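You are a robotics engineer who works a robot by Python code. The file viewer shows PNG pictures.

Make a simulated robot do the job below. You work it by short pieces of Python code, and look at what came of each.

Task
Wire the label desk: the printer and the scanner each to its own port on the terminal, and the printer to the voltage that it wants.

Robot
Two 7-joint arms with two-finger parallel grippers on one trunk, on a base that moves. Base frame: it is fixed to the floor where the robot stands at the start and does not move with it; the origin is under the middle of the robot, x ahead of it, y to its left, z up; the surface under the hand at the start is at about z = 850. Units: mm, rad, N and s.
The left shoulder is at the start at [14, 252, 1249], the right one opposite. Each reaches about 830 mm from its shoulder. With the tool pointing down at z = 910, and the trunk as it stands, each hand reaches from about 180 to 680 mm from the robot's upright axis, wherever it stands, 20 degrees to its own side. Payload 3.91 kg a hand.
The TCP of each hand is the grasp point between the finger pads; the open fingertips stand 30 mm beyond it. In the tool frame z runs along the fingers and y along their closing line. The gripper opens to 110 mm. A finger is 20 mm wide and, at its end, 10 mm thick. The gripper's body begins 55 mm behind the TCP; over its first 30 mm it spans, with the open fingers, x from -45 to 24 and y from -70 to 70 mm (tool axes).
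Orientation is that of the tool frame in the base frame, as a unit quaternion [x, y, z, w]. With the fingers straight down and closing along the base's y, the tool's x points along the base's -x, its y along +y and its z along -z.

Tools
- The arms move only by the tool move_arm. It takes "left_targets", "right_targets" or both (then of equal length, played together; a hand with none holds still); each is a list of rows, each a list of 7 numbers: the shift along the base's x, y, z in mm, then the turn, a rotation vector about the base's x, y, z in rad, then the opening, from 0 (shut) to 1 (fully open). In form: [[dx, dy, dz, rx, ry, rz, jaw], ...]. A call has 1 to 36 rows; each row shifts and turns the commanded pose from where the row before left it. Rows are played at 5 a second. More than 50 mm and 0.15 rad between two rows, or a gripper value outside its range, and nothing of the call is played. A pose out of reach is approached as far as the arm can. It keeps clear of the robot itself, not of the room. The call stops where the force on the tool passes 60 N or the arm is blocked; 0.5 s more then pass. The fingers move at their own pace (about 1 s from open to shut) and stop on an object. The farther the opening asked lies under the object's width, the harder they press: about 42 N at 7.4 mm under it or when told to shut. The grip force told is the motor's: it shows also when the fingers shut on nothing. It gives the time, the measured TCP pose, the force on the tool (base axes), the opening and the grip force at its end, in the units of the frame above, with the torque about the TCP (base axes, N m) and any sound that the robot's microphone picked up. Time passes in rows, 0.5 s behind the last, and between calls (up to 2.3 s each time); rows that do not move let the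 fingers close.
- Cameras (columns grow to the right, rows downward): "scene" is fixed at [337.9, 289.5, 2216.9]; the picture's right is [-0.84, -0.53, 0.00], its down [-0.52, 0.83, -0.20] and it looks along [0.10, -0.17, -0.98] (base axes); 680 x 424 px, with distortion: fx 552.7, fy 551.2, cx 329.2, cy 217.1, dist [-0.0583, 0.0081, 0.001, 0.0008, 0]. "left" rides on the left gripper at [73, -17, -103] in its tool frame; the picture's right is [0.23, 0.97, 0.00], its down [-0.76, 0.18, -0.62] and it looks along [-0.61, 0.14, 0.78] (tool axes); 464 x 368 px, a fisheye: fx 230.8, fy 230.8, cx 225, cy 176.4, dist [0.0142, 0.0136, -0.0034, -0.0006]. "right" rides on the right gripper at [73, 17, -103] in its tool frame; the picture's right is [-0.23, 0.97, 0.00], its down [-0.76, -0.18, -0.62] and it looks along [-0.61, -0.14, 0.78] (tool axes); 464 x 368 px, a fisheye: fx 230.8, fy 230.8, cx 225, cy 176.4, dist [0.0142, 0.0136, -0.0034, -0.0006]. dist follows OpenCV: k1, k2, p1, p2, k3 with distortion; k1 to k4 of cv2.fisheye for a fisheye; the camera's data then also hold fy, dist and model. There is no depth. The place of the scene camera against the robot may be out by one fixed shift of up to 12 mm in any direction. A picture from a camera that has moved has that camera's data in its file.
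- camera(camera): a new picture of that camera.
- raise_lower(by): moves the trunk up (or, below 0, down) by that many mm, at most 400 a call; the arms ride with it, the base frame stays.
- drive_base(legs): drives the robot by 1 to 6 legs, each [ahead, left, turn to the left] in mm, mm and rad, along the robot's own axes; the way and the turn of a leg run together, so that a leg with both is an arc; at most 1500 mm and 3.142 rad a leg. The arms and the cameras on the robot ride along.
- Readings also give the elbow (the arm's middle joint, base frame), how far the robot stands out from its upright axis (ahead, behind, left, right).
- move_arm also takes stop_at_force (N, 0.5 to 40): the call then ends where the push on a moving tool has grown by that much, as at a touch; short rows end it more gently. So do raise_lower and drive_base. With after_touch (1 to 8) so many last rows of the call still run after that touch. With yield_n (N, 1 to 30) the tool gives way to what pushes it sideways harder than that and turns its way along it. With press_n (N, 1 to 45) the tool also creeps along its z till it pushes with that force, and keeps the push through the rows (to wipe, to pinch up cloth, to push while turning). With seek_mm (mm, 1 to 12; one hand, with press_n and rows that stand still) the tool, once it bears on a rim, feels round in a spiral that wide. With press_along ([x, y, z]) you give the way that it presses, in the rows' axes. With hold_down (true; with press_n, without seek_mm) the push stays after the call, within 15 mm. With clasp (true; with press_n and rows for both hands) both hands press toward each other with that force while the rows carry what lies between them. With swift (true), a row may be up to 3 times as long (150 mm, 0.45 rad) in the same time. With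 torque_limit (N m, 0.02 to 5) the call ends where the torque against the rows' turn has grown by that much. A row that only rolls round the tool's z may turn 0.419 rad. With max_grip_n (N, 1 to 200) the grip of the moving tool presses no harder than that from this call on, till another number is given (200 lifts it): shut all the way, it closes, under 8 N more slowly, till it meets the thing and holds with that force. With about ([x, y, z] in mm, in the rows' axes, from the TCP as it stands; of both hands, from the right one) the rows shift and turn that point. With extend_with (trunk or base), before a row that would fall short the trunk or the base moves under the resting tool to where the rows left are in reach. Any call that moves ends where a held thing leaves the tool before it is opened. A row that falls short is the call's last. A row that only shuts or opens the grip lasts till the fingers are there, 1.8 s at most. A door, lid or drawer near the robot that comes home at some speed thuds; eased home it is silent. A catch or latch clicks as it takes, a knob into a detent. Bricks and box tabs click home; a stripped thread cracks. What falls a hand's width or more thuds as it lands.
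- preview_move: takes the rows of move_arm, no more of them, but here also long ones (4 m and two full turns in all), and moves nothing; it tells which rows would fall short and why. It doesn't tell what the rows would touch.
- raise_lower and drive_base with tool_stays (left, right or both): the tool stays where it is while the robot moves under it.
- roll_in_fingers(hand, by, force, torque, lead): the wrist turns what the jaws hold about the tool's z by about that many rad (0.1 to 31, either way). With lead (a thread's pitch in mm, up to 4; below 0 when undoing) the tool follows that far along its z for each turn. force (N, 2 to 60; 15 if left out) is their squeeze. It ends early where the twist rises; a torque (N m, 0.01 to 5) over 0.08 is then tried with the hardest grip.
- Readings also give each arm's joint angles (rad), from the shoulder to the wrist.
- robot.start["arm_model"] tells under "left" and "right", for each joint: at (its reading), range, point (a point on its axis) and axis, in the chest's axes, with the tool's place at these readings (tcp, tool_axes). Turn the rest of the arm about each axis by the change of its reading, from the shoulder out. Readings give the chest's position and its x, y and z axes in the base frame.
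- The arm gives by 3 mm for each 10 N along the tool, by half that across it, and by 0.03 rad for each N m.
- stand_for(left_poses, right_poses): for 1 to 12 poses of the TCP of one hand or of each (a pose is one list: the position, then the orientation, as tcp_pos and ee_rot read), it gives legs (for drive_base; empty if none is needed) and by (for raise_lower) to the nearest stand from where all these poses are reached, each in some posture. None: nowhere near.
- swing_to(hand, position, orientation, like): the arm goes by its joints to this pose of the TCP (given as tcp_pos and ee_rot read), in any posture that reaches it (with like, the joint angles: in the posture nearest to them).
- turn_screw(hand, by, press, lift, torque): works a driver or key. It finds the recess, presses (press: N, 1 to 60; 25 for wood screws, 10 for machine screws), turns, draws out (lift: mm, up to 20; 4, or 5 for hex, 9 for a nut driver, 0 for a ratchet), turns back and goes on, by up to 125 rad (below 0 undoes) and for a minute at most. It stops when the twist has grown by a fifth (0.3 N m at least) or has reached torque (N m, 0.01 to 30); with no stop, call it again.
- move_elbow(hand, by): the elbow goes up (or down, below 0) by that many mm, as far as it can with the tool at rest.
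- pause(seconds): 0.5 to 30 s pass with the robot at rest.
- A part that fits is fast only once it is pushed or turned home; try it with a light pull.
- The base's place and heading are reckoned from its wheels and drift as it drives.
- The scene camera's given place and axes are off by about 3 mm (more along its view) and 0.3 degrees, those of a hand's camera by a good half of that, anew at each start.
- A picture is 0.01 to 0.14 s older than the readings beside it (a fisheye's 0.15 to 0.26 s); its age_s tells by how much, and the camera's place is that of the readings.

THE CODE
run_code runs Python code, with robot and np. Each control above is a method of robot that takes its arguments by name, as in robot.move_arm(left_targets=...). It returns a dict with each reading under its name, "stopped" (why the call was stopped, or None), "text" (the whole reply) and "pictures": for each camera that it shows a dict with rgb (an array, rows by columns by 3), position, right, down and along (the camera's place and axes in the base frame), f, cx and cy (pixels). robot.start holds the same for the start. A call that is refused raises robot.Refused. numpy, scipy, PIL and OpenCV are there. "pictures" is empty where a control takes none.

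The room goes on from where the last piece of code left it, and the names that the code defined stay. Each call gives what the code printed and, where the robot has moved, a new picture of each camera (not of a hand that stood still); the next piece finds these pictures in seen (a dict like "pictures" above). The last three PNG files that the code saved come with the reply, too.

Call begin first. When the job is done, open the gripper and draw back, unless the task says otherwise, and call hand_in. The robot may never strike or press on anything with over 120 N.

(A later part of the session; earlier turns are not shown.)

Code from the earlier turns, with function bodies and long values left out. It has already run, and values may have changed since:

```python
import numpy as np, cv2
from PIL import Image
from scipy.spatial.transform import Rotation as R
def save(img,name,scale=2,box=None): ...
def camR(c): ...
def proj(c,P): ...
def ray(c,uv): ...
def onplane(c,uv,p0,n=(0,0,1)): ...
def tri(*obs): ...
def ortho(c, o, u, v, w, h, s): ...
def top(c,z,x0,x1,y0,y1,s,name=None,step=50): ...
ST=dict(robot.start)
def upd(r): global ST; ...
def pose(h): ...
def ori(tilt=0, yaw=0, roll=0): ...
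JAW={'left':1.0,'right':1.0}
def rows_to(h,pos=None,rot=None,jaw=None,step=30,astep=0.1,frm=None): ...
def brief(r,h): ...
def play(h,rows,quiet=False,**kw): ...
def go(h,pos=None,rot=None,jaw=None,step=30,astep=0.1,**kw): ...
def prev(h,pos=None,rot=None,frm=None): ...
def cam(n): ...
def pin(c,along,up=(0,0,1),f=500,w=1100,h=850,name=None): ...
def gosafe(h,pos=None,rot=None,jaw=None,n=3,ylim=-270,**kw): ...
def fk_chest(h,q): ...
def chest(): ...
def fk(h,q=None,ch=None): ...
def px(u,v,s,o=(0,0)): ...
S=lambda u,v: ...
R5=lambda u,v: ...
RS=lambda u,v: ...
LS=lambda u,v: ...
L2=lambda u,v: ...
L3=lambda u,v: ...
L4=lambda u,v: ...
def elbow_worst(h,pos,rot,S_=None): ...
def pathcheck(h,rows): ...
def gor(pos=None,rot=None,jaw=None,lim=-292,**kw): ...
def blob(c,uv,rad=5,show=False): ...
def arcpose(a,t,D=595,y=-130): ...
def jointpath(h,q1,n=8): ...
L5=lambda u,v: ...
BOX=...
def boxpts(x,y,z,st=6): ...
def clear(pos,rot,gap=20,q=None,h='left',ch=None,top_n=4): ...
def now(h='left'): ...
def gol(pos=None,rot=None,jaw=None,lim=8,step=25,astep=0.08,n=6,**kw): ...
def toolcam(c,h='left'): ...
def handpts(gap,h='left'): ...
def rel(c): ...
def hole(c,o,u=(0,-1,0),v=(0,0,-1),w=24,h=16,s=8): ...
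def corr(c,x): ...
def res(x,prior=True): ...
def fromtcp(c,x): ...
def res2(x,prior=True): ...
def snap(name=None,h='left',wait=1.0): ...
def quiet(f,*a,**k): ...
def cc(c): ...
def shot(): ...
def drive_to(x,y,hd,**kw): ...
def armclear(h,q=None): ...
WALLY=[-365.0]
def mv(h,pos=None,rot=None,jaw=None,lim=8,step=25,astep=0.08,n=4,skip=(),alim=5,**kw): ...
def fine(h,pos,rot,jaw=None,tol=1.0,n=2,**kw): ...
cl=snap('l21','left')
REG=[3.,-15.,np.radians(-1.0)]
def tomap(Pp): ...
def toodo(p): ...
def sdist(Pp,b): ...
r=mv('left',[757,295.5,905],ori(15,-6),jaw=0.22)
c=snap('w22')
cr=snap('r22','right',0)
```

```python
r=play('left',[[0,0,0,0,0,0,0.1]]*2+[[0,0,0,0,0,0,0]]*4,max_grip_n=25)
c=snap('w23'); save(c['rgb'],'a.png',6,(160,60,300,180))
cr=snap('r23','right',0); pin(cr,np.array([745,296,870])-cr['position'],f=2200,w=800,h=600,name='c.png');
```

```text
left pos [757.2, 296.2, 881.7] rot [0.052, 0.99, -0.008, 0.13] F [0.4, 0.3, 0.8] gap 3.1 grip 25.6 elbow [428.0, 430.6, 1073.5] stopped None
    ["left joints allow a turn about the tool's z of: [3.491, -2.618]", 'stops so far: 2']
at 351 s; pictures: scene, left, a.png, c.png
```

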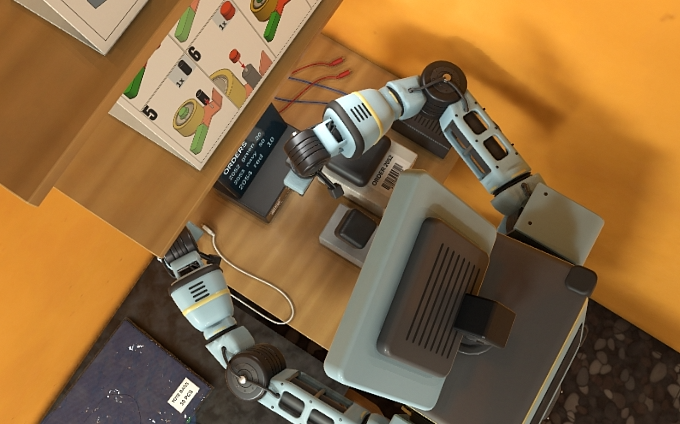

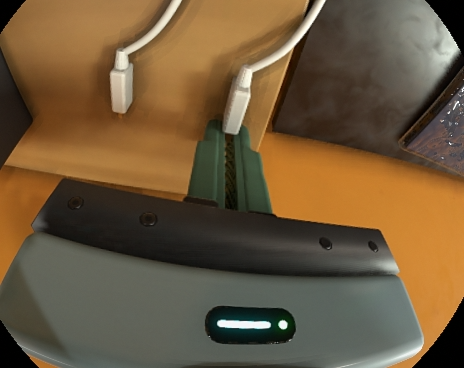

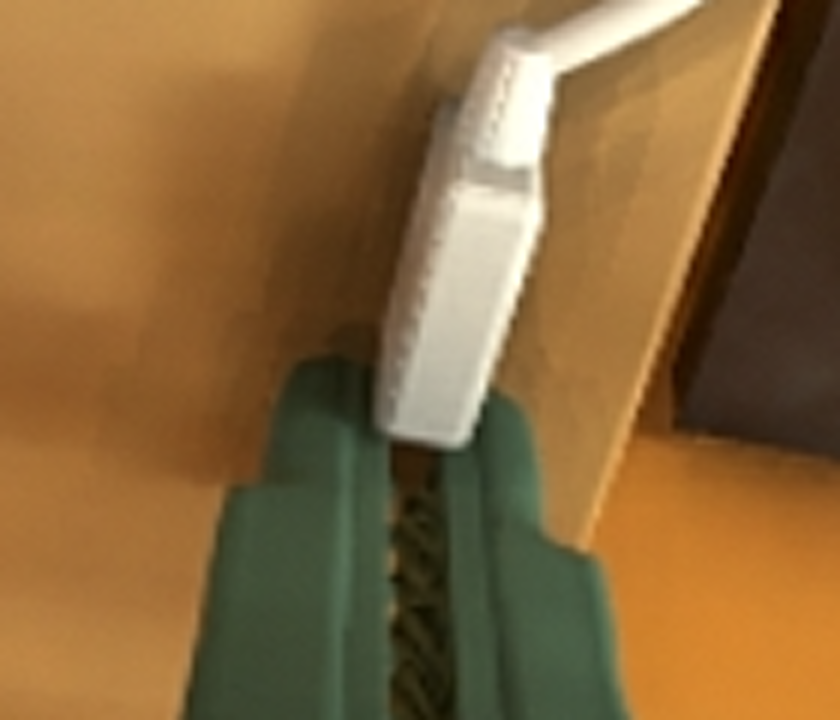

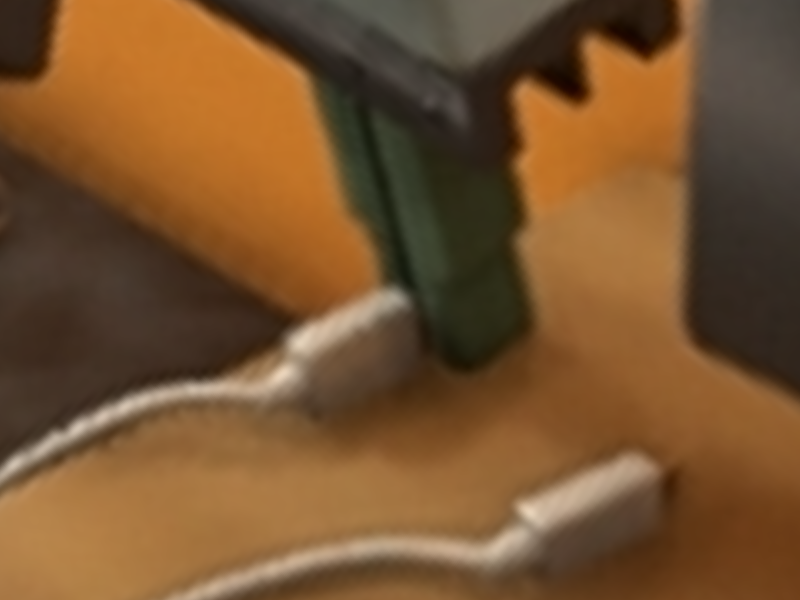

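```python
def heading(a): return np.array([np.cos(np.radians(a)),np.sin(np.radians(a)),0])
pL,rL=pose('left')
PF=rL.inv().apply(np.array([749.5,296.9,858.3])-pL); print('plug front in tool',PF)
r=mv('left',pL+[0,0,50],rL,lim=-5)
def vise(front,hd,roll,tilt):
    rt=R.from_rotvec(heading(hd)*np.radians(roll))*ori(tilt,hd)
    return np.array(front)-rt.apply(PF),rt
for front,roll in (([700,260,945],-20),([640,235,955],-55),([585,215,960],-90)):
    p,rt=vise(front,-5,roll,15)
    r=mv('left',p,rt,step=15,astep=0.06)
c=snap('w24'); cr=snap('r24','right',0)
pin(cr,np.array([570,215,940])-cr['position'],f=900,w=1000,h=800,name='a.png');
```

```text
plug front in tool [13.51269174 -0.05857119 20.60931176]
left [759.6, 296.3, 934.9] F [-0.6, -0.8, 0.0] gap 3.1 elb [432.4, 437.2, 1099.3] [(54, 'fing', 'desk'), (55, 'body', 'wallF')]
left [708.4, 265.5, 962.5] F [0.0, -1.0, -0.2] gap 3.1 elb [410.1, 498.6, 1066.3] [(80, 'fing', 'desk'), (102, 'body', 'screen')]
left [646.9, 255.8, 970.2] F [0.0, 0.1, -0.9] gap 3.1 elb [354.2, 554.6, 987.2] [(64, 'upper', 'chair'), (91, 'fing', 'term')]
ARM NEAR (-12, 'upper', 'chair')
Traceback (most recent call last):
  File "code56", line 11, in <module>
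    r=mv('left',p,rt,step=15,astep=0.06)
  File "code52", line 21, in mv
    if c[0]<alim: print('ARM NEAR',c); raise RuntimeError('arm near')
                                       ^^^^^^^^^^^^^^^^^^^^^^^^^^^^^^
RuntimeError: arm near
at 361 s; pictures: scene, left
```

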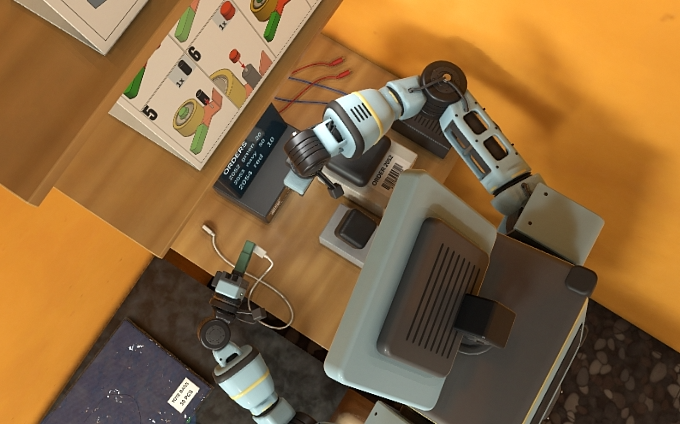

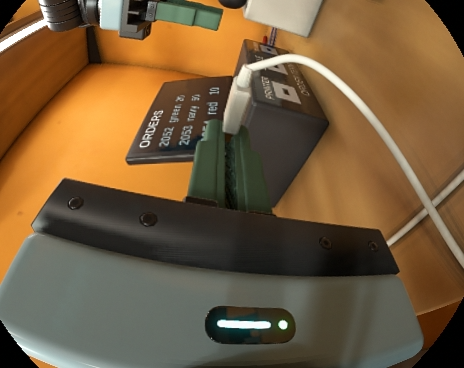

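```python
print(ST['left_elbow'],ST['left_tcp_pos'],ST['left_joint angles'])
BOX['chair']=[-900,70,395,1300,0,950]; BOX['armrest']=[-900,200,395,1300,0,700]
print(now('left'))
r=upd(robot.move_elbow(hand='left',by=100)); print(r['left_elbow'],r['left_joint angles'],r['stopped'],now('left'))
p,rt=vise([585,215,960],-5,-90,15)
r=mv('left',p,rt,step=15,astep=0.06)
c=snap('w24'); cr=snap('r24','right',0)
pin(cr,np.array([570,215,940])-cr['position'],f=900,w=1000,h=800,name='a.png');
```

```text
[280.0, 532.0, 899.4] [595.2, 237.9, 959.9] [0.944, 0.436, -0.45, 1.559, 1.993, -0.997, 0.323]
[(25, 'fore', 'bag'), (49, 'body', 'desk'), (51, 'wrist', 'bag'), (66, 'wrist', 'desk')]
[319.3, 606.9, 1001.0] [1.333, 0.747, -1.176, 1.557, 2.789, -0.66, -0.155] None [(31, 'fore', 'bag'), (49, 'body', 'desk'), (52, 'wrist', 'bag'), (66, 'wrist', 'desk')]
left [594.5, 237.5, 959.3] F [-0.5, 0.6, 0.2] gap 3.1 elb [318.8, 608.5, 1003.6] [(31, 'fore', 'bag'), (48, 'body', 'desk')]
at 364 s; pictures: scene, a.png
```

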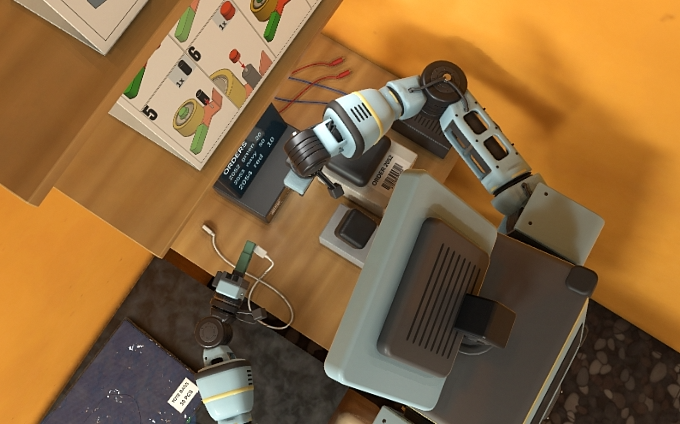

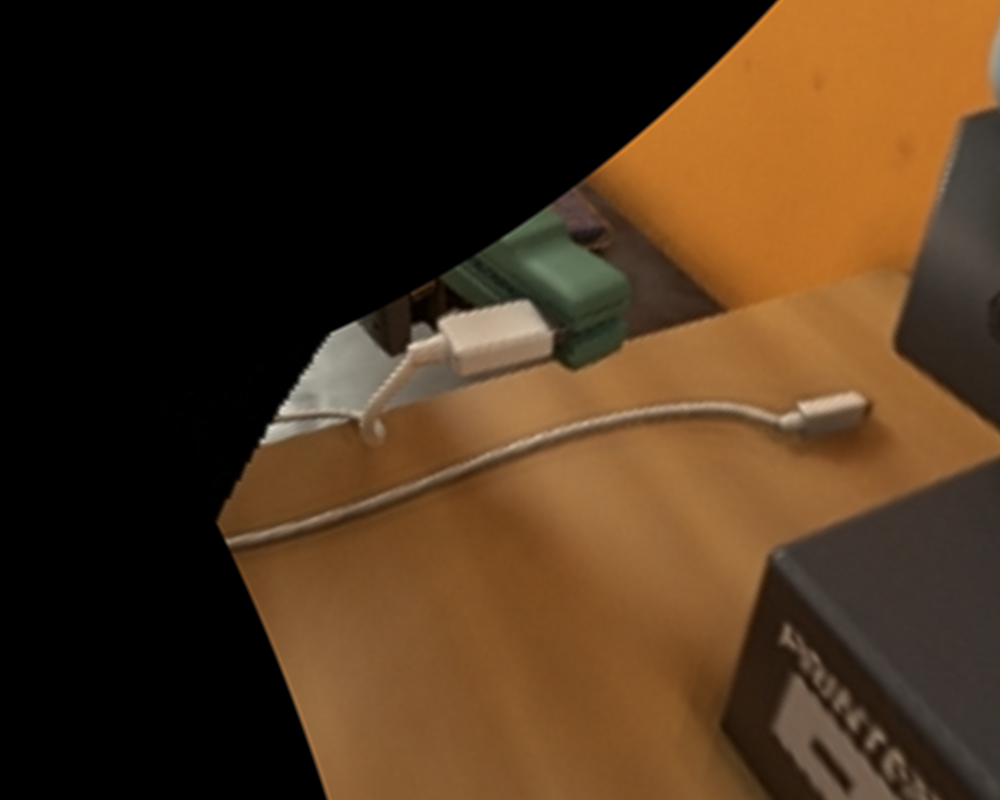

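```python
pL,rL=pose('left'); front=pL+rL.apply(PF); print(front)
tgt=front-16.5*heading(-5)+[0,0,24]
r=mv('right',[560,120,1075],ori(0,-5),jaw=0.27)
r=mv('right',tgt+[0,0,60],ori(0,-5))
r=mv('right',tgt+[0,0,22],ori(0,-5),step=10)
cr=snap('r25','right'); c=snap('w25','left',0)
top(cr,front[2]+4.3,540,620,170,260,10,'a.png',10)
pin(c,front-c['position'],f=1200,w=900,h=700,name='b.png');
```

```text
[584.82647503 214.63366407 959.31140166]
right [560.4, 120.8, 1073.7] F [0.3, 1.1, 0.4] gap 30.4 elb [433.2, -148.5, 1191.9] [(54, 'fore', 'shelf'), (62, 'wrist', 'shelf')]
right [569.6, 215.8, 1043.6] F [0.2, 0.5, 0.2] gap 30.4 elb [430.8, -55.7, 1185.1] [(80, 'fore', 'shelf'), (83, 'fore', 'head')]
right [567.0, 215.3, 1007.0] F [0.6, -0.4, -0.4] gap 30.4 elb [436.1, -61.2, 1161.7] [(59, 'fore', 'head'), (76, 'fing', 'term')]
at 370 s; pictures: scene, right, a.png, b.png
```

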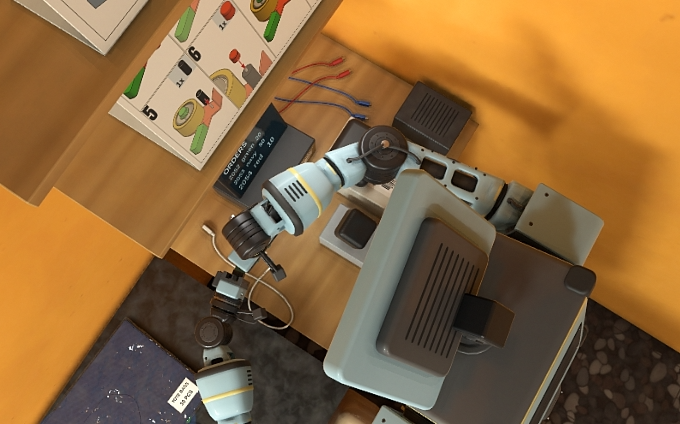

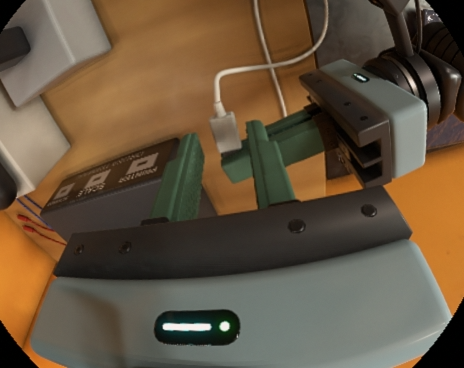

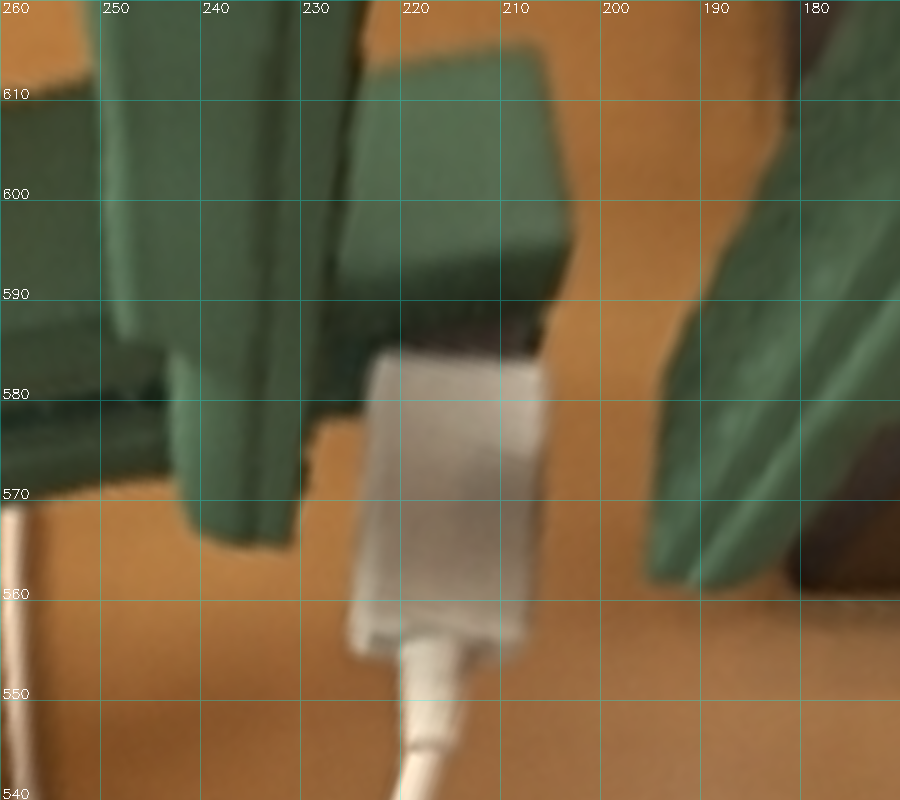

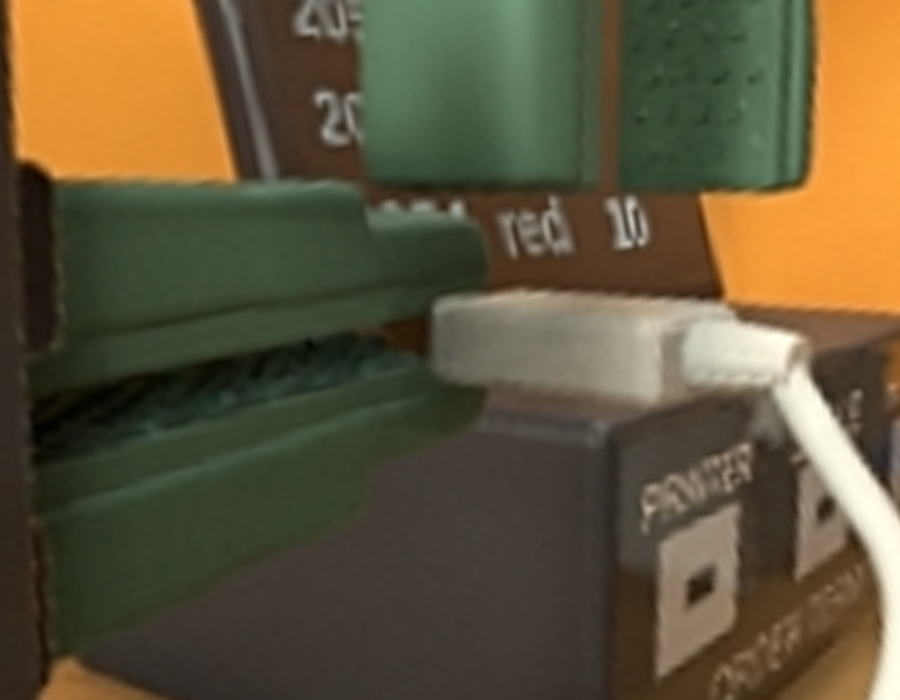

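```python
fine('right',[566,215.2,1003],ori(0,-4.5),jaw=0.235,tol=0.6)
r=play('right',[[0,0,-(pose('right')[0][2]-983.5)/6,0,0,0,0.235]]*6,stop_at_force=3)
cr=snap('r26','right'); c=snap('w26','left',0)
top(cr,front[2]+4.3,540,620,170,260,10,'a.png',10)
pin(c,front-c['position'],f=1200,w=900,h=700,name='b.png');
```

```text
right fine [566.9, 216.1, 1001.5] [0.5, -0.3, -0.3]
right pos [566.4, 214.5, 981.5] rot [0.04, 0.999, -0.003, 0.001] F [-0.2, 0.6, 0.0] gap 26.0 grip 0.1 elbow [433.3, -61.8, 1155.0] stopped None
    ["right joints allow a turn about the tool's z of: [1.745, -4.189]", 'stops so far: 2']
at 375 s; pictures: scene, right, a.png, b.png
```

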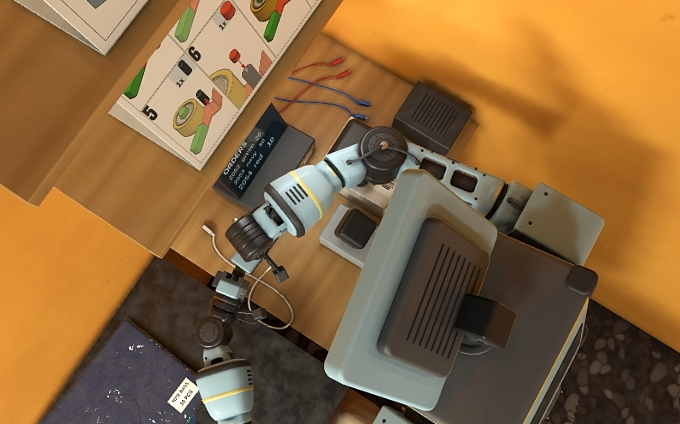

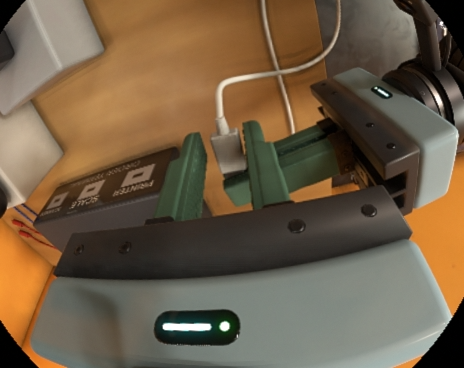

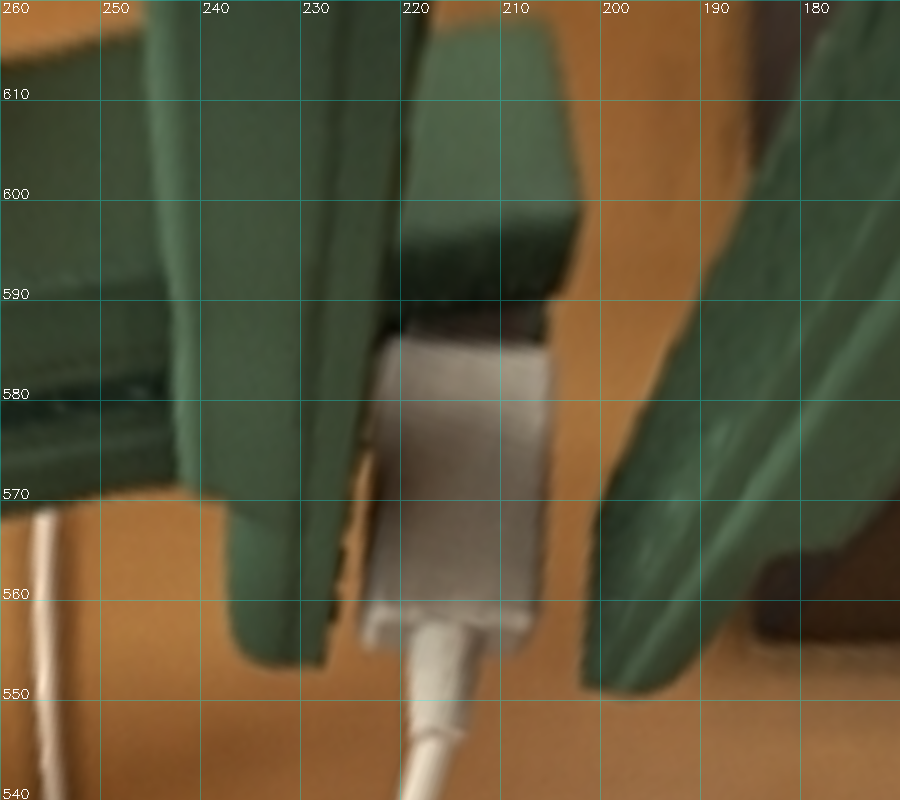

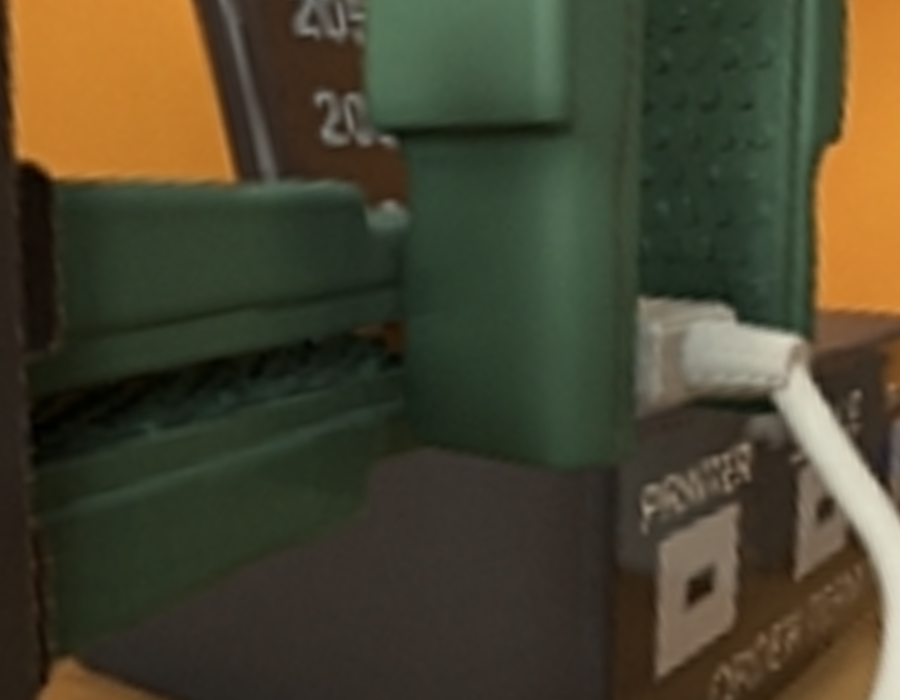

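```python
r=play('right',[[0,0,0,0,0,0,0]]*3,max_grip_n=10)
print(ST['left_wrist_force'])
r=play('right',[[0,0,0,0,0,0,0]]*3,max_grip_n=42)
print(ST['left_wrist_force'],ST['left_tcp_pos'])
r=play('left',[[0,0,0,0,0,0,0.15]]*3)
pL,rL=pose('left'); zl=rL.as_matrix()[:,2]
r=mv('left',pL+8*heading(-5),rL,step=4)
r=mv('left',pL+8*heading(-5)+[0,45,0],rL,step=12)
cr=snap('r27','right'); c=snap('w27','left',0)
save(cr['rgb'],'a.png',6,(160,80,300,200))
pin(c,front-c['position'],f=1500,w=900,h=600,name='b.png');
```

```text
right pos [566.7, 215.0, 981.9] rot [0.038, 0.999, -0.001, -0.002] F [-0.8, 2.5, 0.1] gap 17.5 grip 9.8 elbow [432.9, -65.4, 1150.2] stopped None
    ["right joints allow a turn about the tool's z of: [1.745, -4.189]", 'stops so far: 2']
[0.8, -3.2, -0.1]
right pos [566.8, 215.0, 981.9] rot [0.036, 0.999, 0.001, -0.003] F [-0.7, 1.7, -0.8] gap 16.8 grip 41.7 elbow [432.2, -62.9, 1150.9] stopped None
    ["right joints allow a turn about the tool's z of: [1.745, -4.189]", 'stops so far: 2']
[0.8, -1.7, -0.3] [594.3, 235.4, 960.8]
left pos [593.0, 236.6, 959.2] rot [0.061, -0.702, 0.707, -0.065] F [-0.2, 0.1, -0.9] gap 16.2 grip 0.0 elbow [319.1, 607.2, 998.0] stopped None
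    ["left joints allow a turn about the tool's z of: [3.316, -3.142]", 'stops so far: 2']
left [602.0, 236.3, 959.3] F [-0.4, -0.2, 0.2] gap 16.2 elb [316.0, 600.1, 995.3] [(28, 'fore', 'bag'), (48, 'body', 'desk')]
left [599.9, 282.9, 960.5] F [-0.2, 0.3, 0.6] gap 16.2 elb [294.5, 616.9, 983.8] [(13, 'fore', 'bag'), (24, 'wrist', 'bag')]
at 381 s; pictures: scene, right, left, a.png, b.png
```

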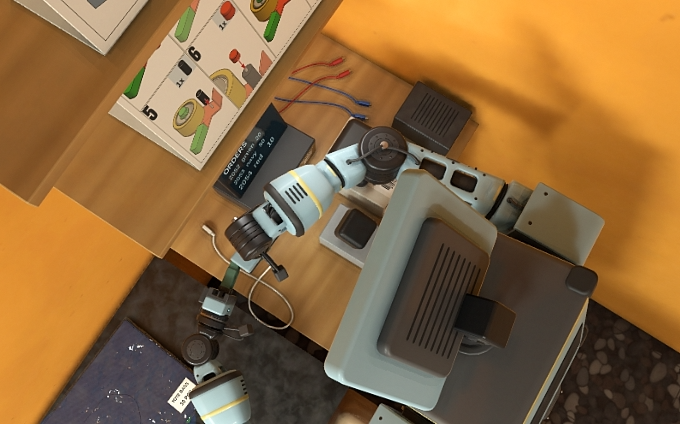

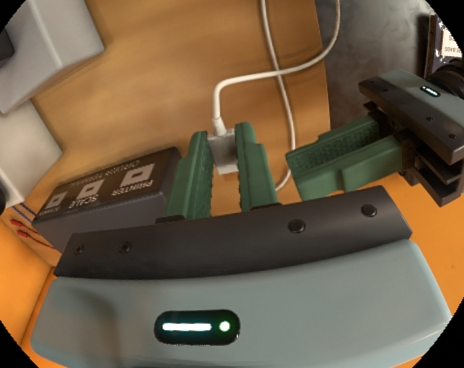

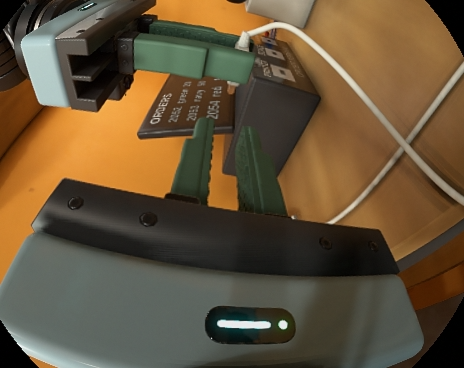

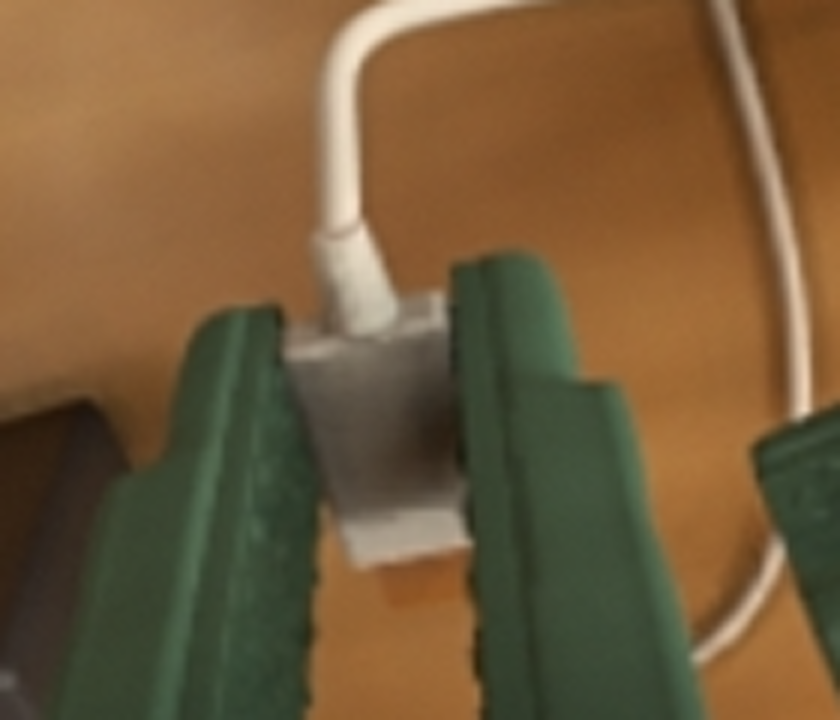

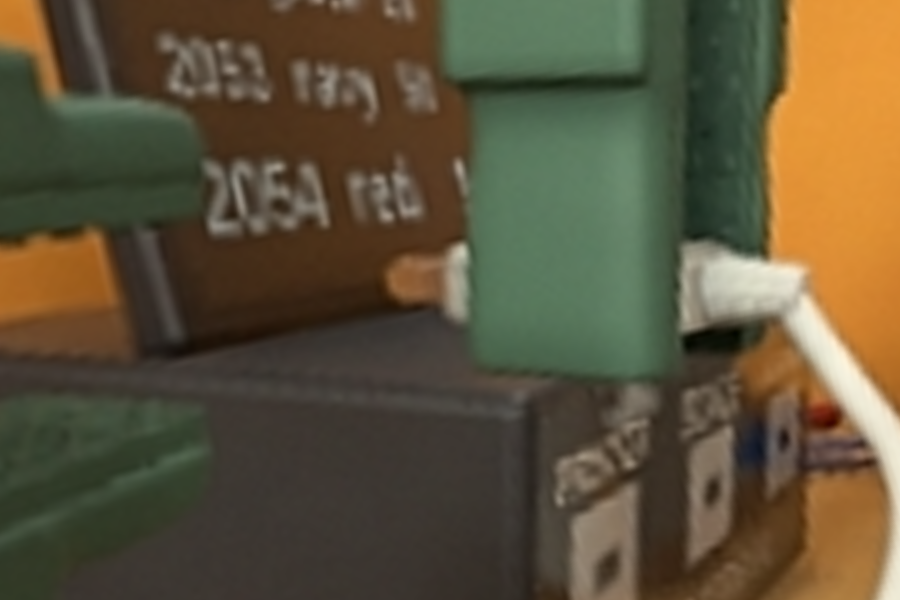

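```python
r=mv('right',[565,130,985],ori(0,-2))
r=mv('left',[610,275,975],R.from_rotvec(heading(-5)*np.radians(-50))*ori(30,-15),jaw=0.0,max_grip_n=10)
r=mv('left',[615,225,915],ori(45,-45))
r=mv('right',[568,100,925],ori(0,-1))
cr=snap('r28','right'); c=snap('w28','left',0)
Image.fromarray(ortho(cr,[611,30,896],[0,-1,0],[0,0,-1],240,80,5)).save('a.png')
pin(c,np.array([595,100,896])-c['position'],f=1800,w=900,h=600,name='b.png');
```

```text
right [563.6, 132.4, 988.7] F [0.3, 0.4, -1.0] gap 16.8 elb [432.9, -146.7, 1151.9] [(43, 'cam', 'head'), (43, 'fing', 'term')]
left [611.8, 272.7, 973.3] F [0.6, 0.1, 0.6] gap 0.2 elb [325.2, 645.5, 1091.0] [(98, 'fing', 'desk'), (100, 'body', 'desk')]
left [614.2, 223.5, 915.5] F [-0.1, -1.1, 0.1] gap 0.2 elb [378.1, 588.7, 1100.2] [(38, 'fing', 'desk'), (58, 'cam', 'desk')]
right [570.1, 100.2, 921.9] F [-0.5, 0.3, 0.7] gap 16.8 elb [425.1, -176.0, 1117.1] [(18, 'cam', 'head'), (29, 'fing', 'term')]
at 392 s; pictures: scene, right, left, a.png, b.png
```

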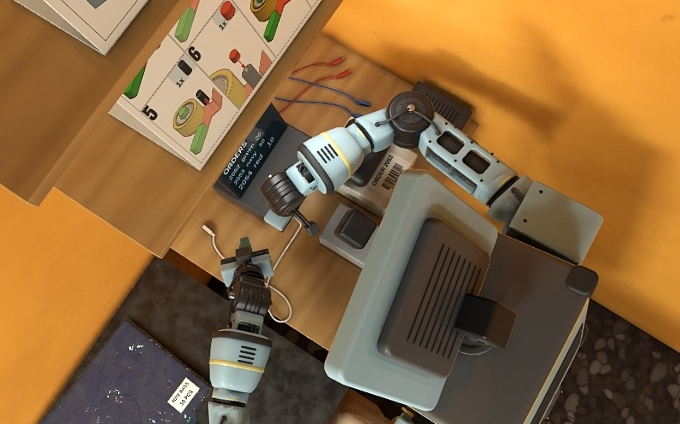

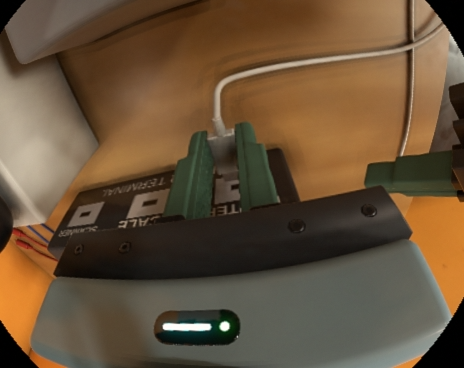

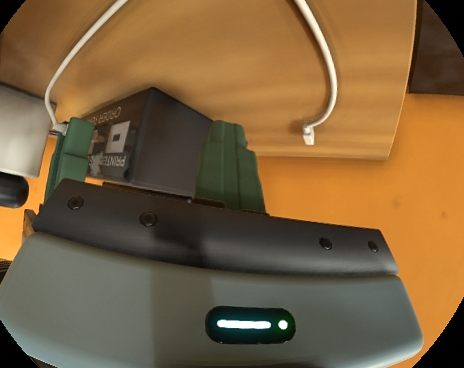

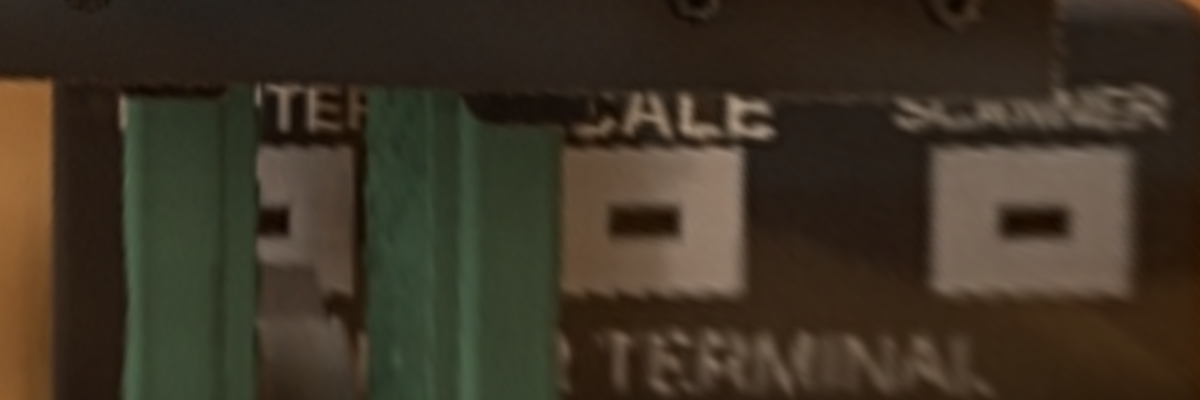

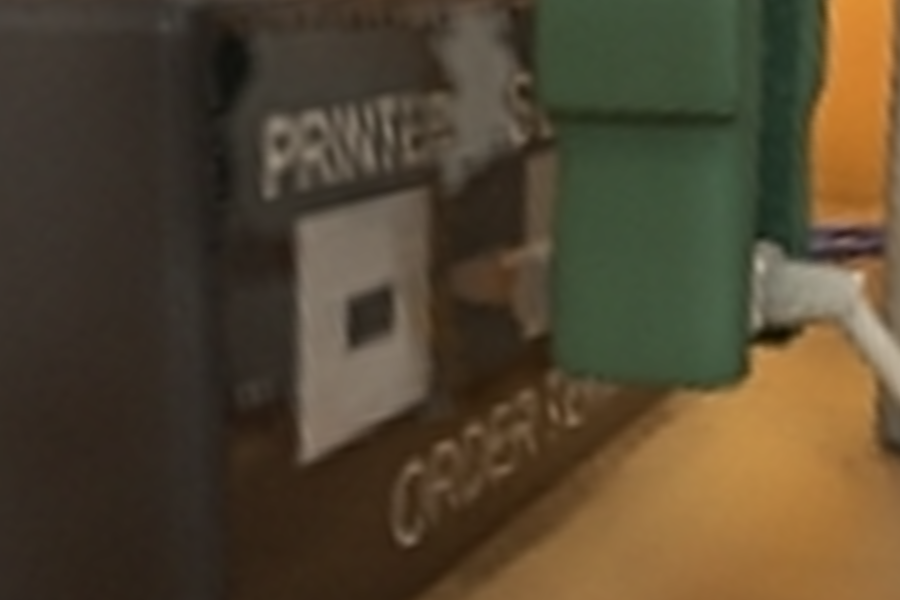

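```python
uvL,o=hole(cc(c),[608,99,895.5],w=22,h=14); print(o)
uvR,o2=hole(cr,[608,23.4,895.5],w=22,h=14); uvR3,o3=hole(cr,[608,-52,895.5],w=22,h=14); print(o2,o3)
print(tri((cc(c),uvL),(cr,proj(cr,o2+(o2-o3)))))
fine('right',[576,99.2,917.8],ori(0,0),tol=0.5,stop_at_force=3)
def look2(pt,name,fL=3000,view=None):
    cr=snap('r'+name,'right'); c=snap('w'+name,'left',0)
    a=pin(c,np.array(pt)-c['position'],f=fL,w=700,h=560)
    b=pin(cr,np.array(pt)-cr['position'],up=(1,0,0),f=2200,w=700,h=560)
    Image.fromarray(np.hstack([a,b])).save('a.png'); print(ST['right_tcp_pos'],ST['right_wrist_force'],ST['right_wrist_torque']); return cr,c
cr,c=look2([603,99,895.5],'29')
```

```text
[608.          98.15998406 894.6995086 ]
[608.          24.26125095 895.22172393] [608.         -52.21130862 895.10926579]
(array([607.2, 100.7, 895.5]), [0.5, 0.5])
right fine [575.1, 100.0, 917.7] [0.3, -0.3, 0.1]
[575.3, 99.6, 917.9] [0.5, -0.2, 0.5] [0.03, -0.01, 0.01]
at 395 s; pictures: scene, right, a.png
```

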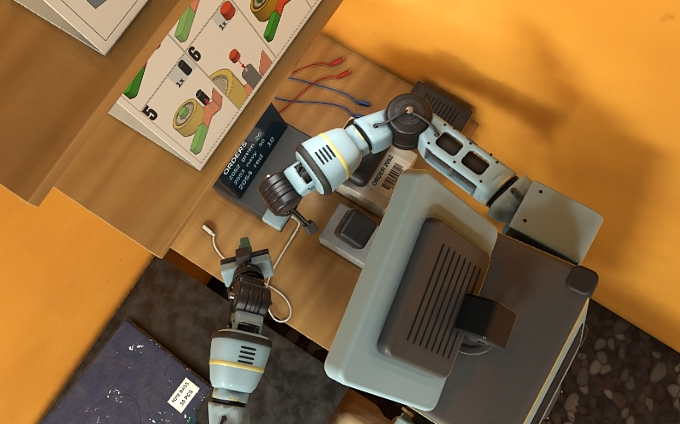

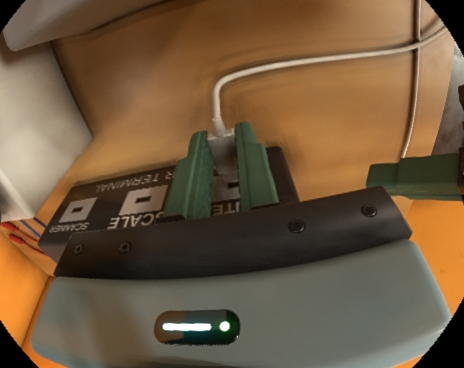

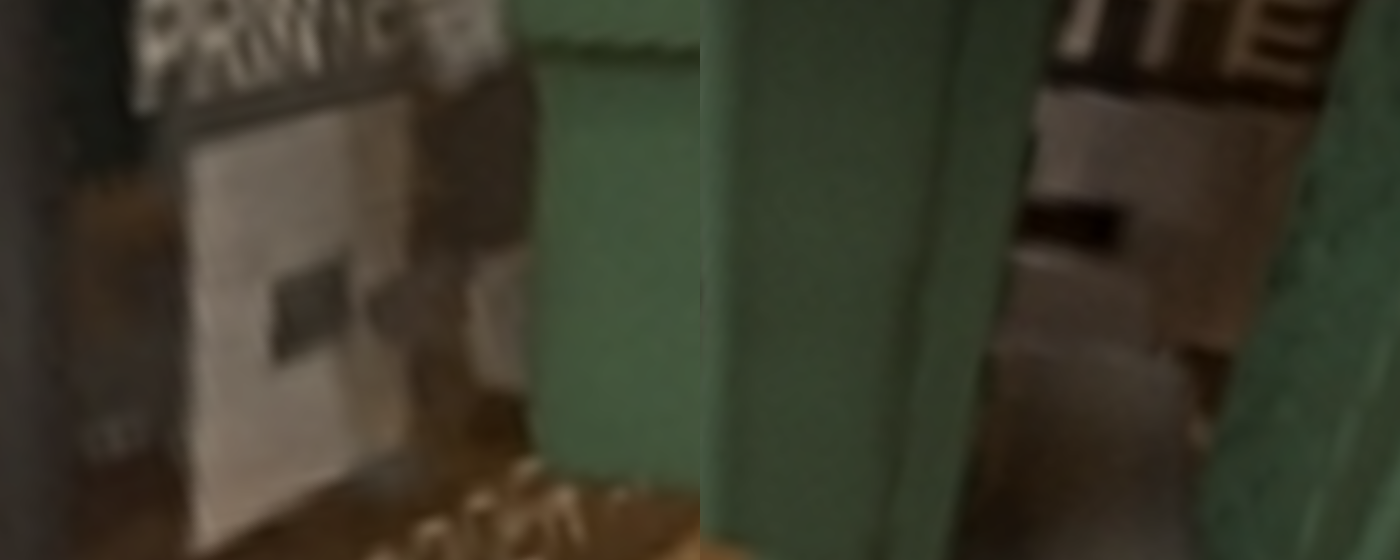

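```python
def enh(im):
    f=im.astype(float); lo=np.percentile(f,0.5); hi=np.percentile(f,99.5); return (np.clip((f-lo)/(hi-lo),0,1)**0.8*255).astype(np.uint8)
def ticks(im,s,lines=True):
    h,w=im.shape[:2]; ov=im.copy()
    for k in range(-40,41):
        L=14 if k%5==0 else 6
        x=int(round(w/2+k*s)); y=int(round(h/2+k*s))
        cv2.line(ov,(x,0),(x,L),(0,255,255),1); cv2.line(ov,(0,y),(L,y),(0,255,255),1)
    o2=ov.copy(); cv2.line(o2,(w//2,0),(w//2,h),(0,255,255),1); cv2.line(o2,(0,h//2),(w,h//2),(0,255,255),1)
    return cv2.addWeighted(ov,0.6,o2,0.4,0)
def sidetop(c,cr,port,hw,hh,name='a.png',s=20,yaw=0):
    port=np.array(port,float); a=heading(yaw); l=heading(yaw+90); ims=[]
    if c is not None: ims.append(ticks(enh(ortho(c,port+hw*l,-a,[0,0,-1],36,30,s)),s))
    if cr is not None: ims.append(ticks(enh(ortho(cr,port+[0,0,hh],-l,-a,36,30,s)),s))
    Image.fromarray(np.hstack(ims)).save(name)
sidetop(cc(c),cr,[608,99.3,895.3],6.3,2.5)
```

```text
at 395 s; pictures: a.png
```

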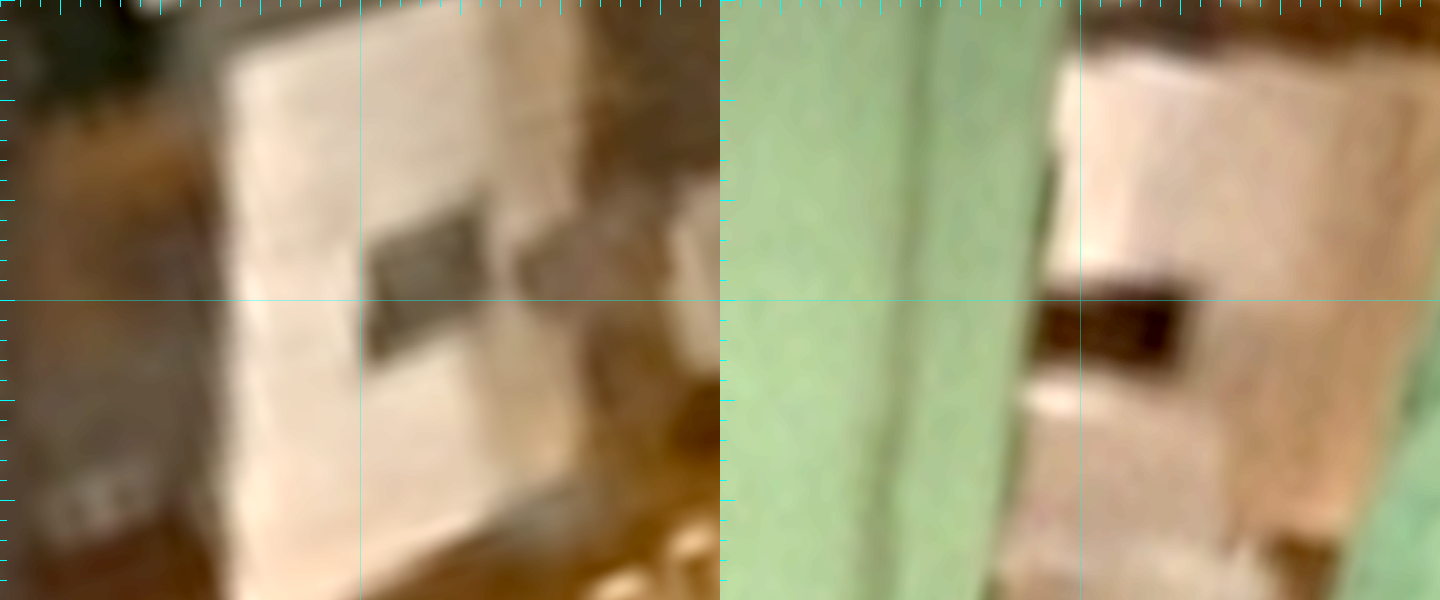

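```python
r=play('right',[[1,0.5,-0.33,0,0,0,0]]*4,stop_at_force=3)
cr=snap('r30','right'); c=snap('w30','left',0); print(ST['right_tcp_pos'],ST['right_wrist_force'])
sidetop(cc(c),cr,[608,99.3,895.3],6.3,2.5)
```

```text
right pos [578.9, 102.1, 916.6] rot [-0.003, 1.0, -0.004, -0.001] F [0.5, 0.0, 0.5] gap 16.8 grip 41.2 elbow [426.6, -164.3, 1115.7] stopped None
    ["right joints allow a turn about the tool's z of: [1.92, -4.014]", 'stops so far: 2']
[578.9, 101.9, 916.6] [0.2, 0.0, -0.5]
at 397 s; pictures: scene, right, a.png
```

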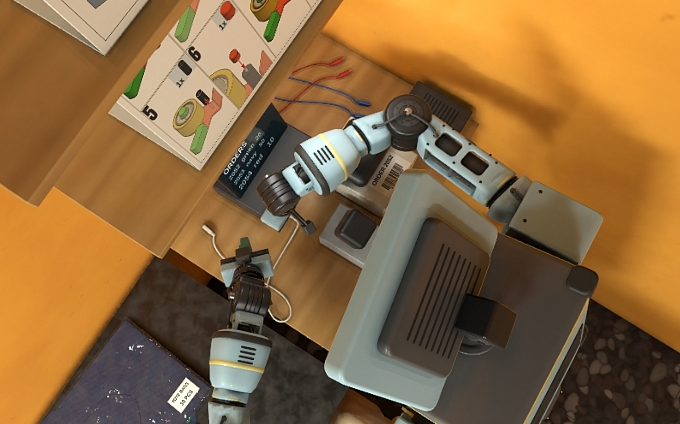

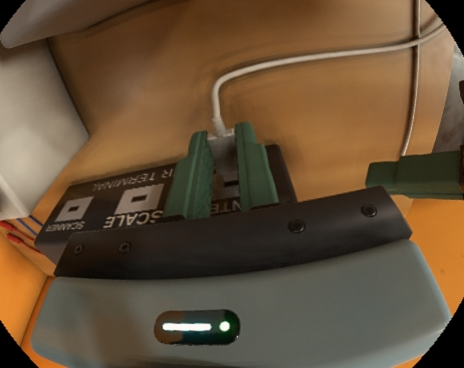

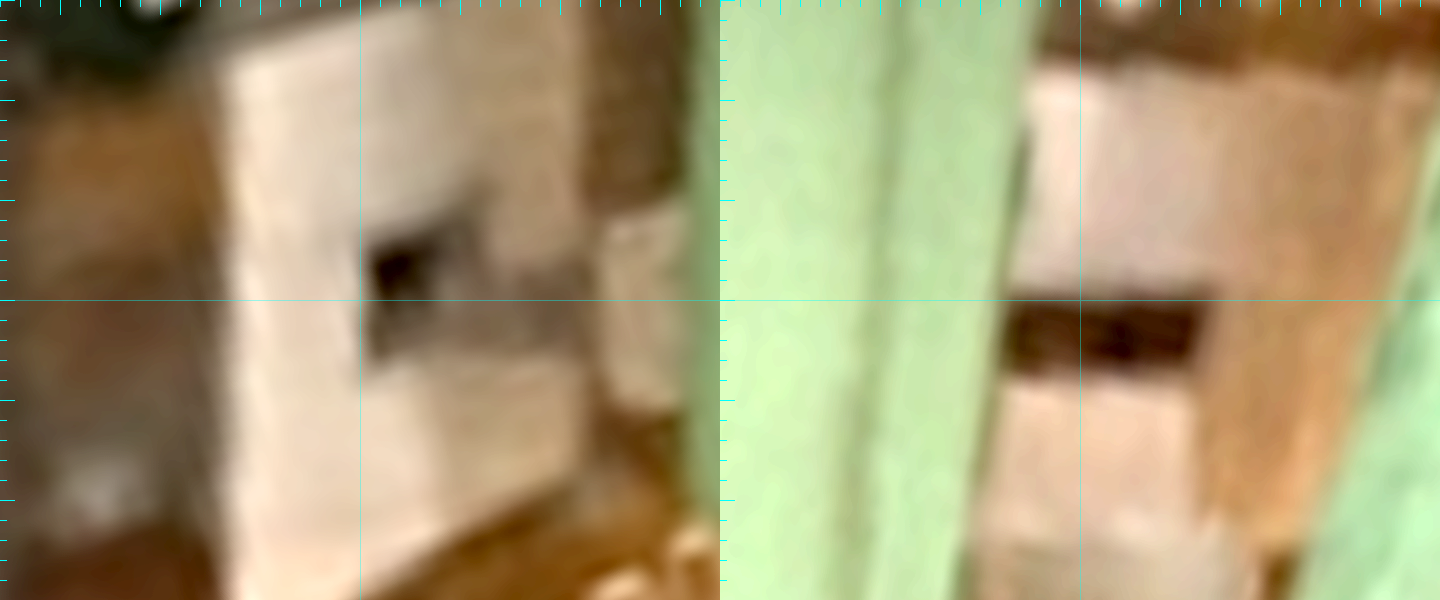

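```python
def creep(h,d,n,fmax,step=1.0):
    d=np.array(d,float)
    for i in range(n):
        r=play(h,[list(d*step)+[0,0,0,JAW[h]]]+[[0,0,0,0,0,0,JAW[h]]]*2,quiet=True)
        ex=[l for l in r['text'].split('\n') if any(k in l for k in('sound','click','heard','snap','leant','slip'))]
        print(i,r[h+'_tcp_pos'],r[h+'_wrist_force'],r[h+'_wrist_torque'],ex)
        if np.linalg.norm(r[h+'_wrist_force'])>fmax or r['stopped']: break
    return r
r=creep('right',[1,0,0],14,6)
cr=snap('r31','right'); c=snap('w31','left',0)
sidetop(cc(c),cr,[608,99.3,895.3],6.3,2.5)
```

```text
0 [580.0, 101.5, 916.4] [0.3, 0.0, 0.2] [0.03, -0.03, 0.01] []
1 [580.5, 100.0, 915.9] [-0.5, -0.6, 0.1] [0.01, -0.04, 0.02] []
2 [580.0, 100.9, 917.2] [-1.1, -0.1, 0.1] [0.0, 0.0, 0.0] []
3 [580.2, 100.5, 917.2] [-1.0, 0.3, -0.4] [0.07, 0.03, 0.02] []
4 [582.9, 101.5, 915.7] [-2.9, -0.3, 0.4] [0.03, 0.05, -0.05] []
5 [583.4, 101.6, 915.9] [-3.9, 0.2, -0.8] [0.04, 0.12, 0.0] []
6 [584.3, 101.3, 916.8] [-6.1, 0.7, -1.6] [0.03, 0.19, 0.01] []
at 403 s; pictures: scene, right, a.png
```

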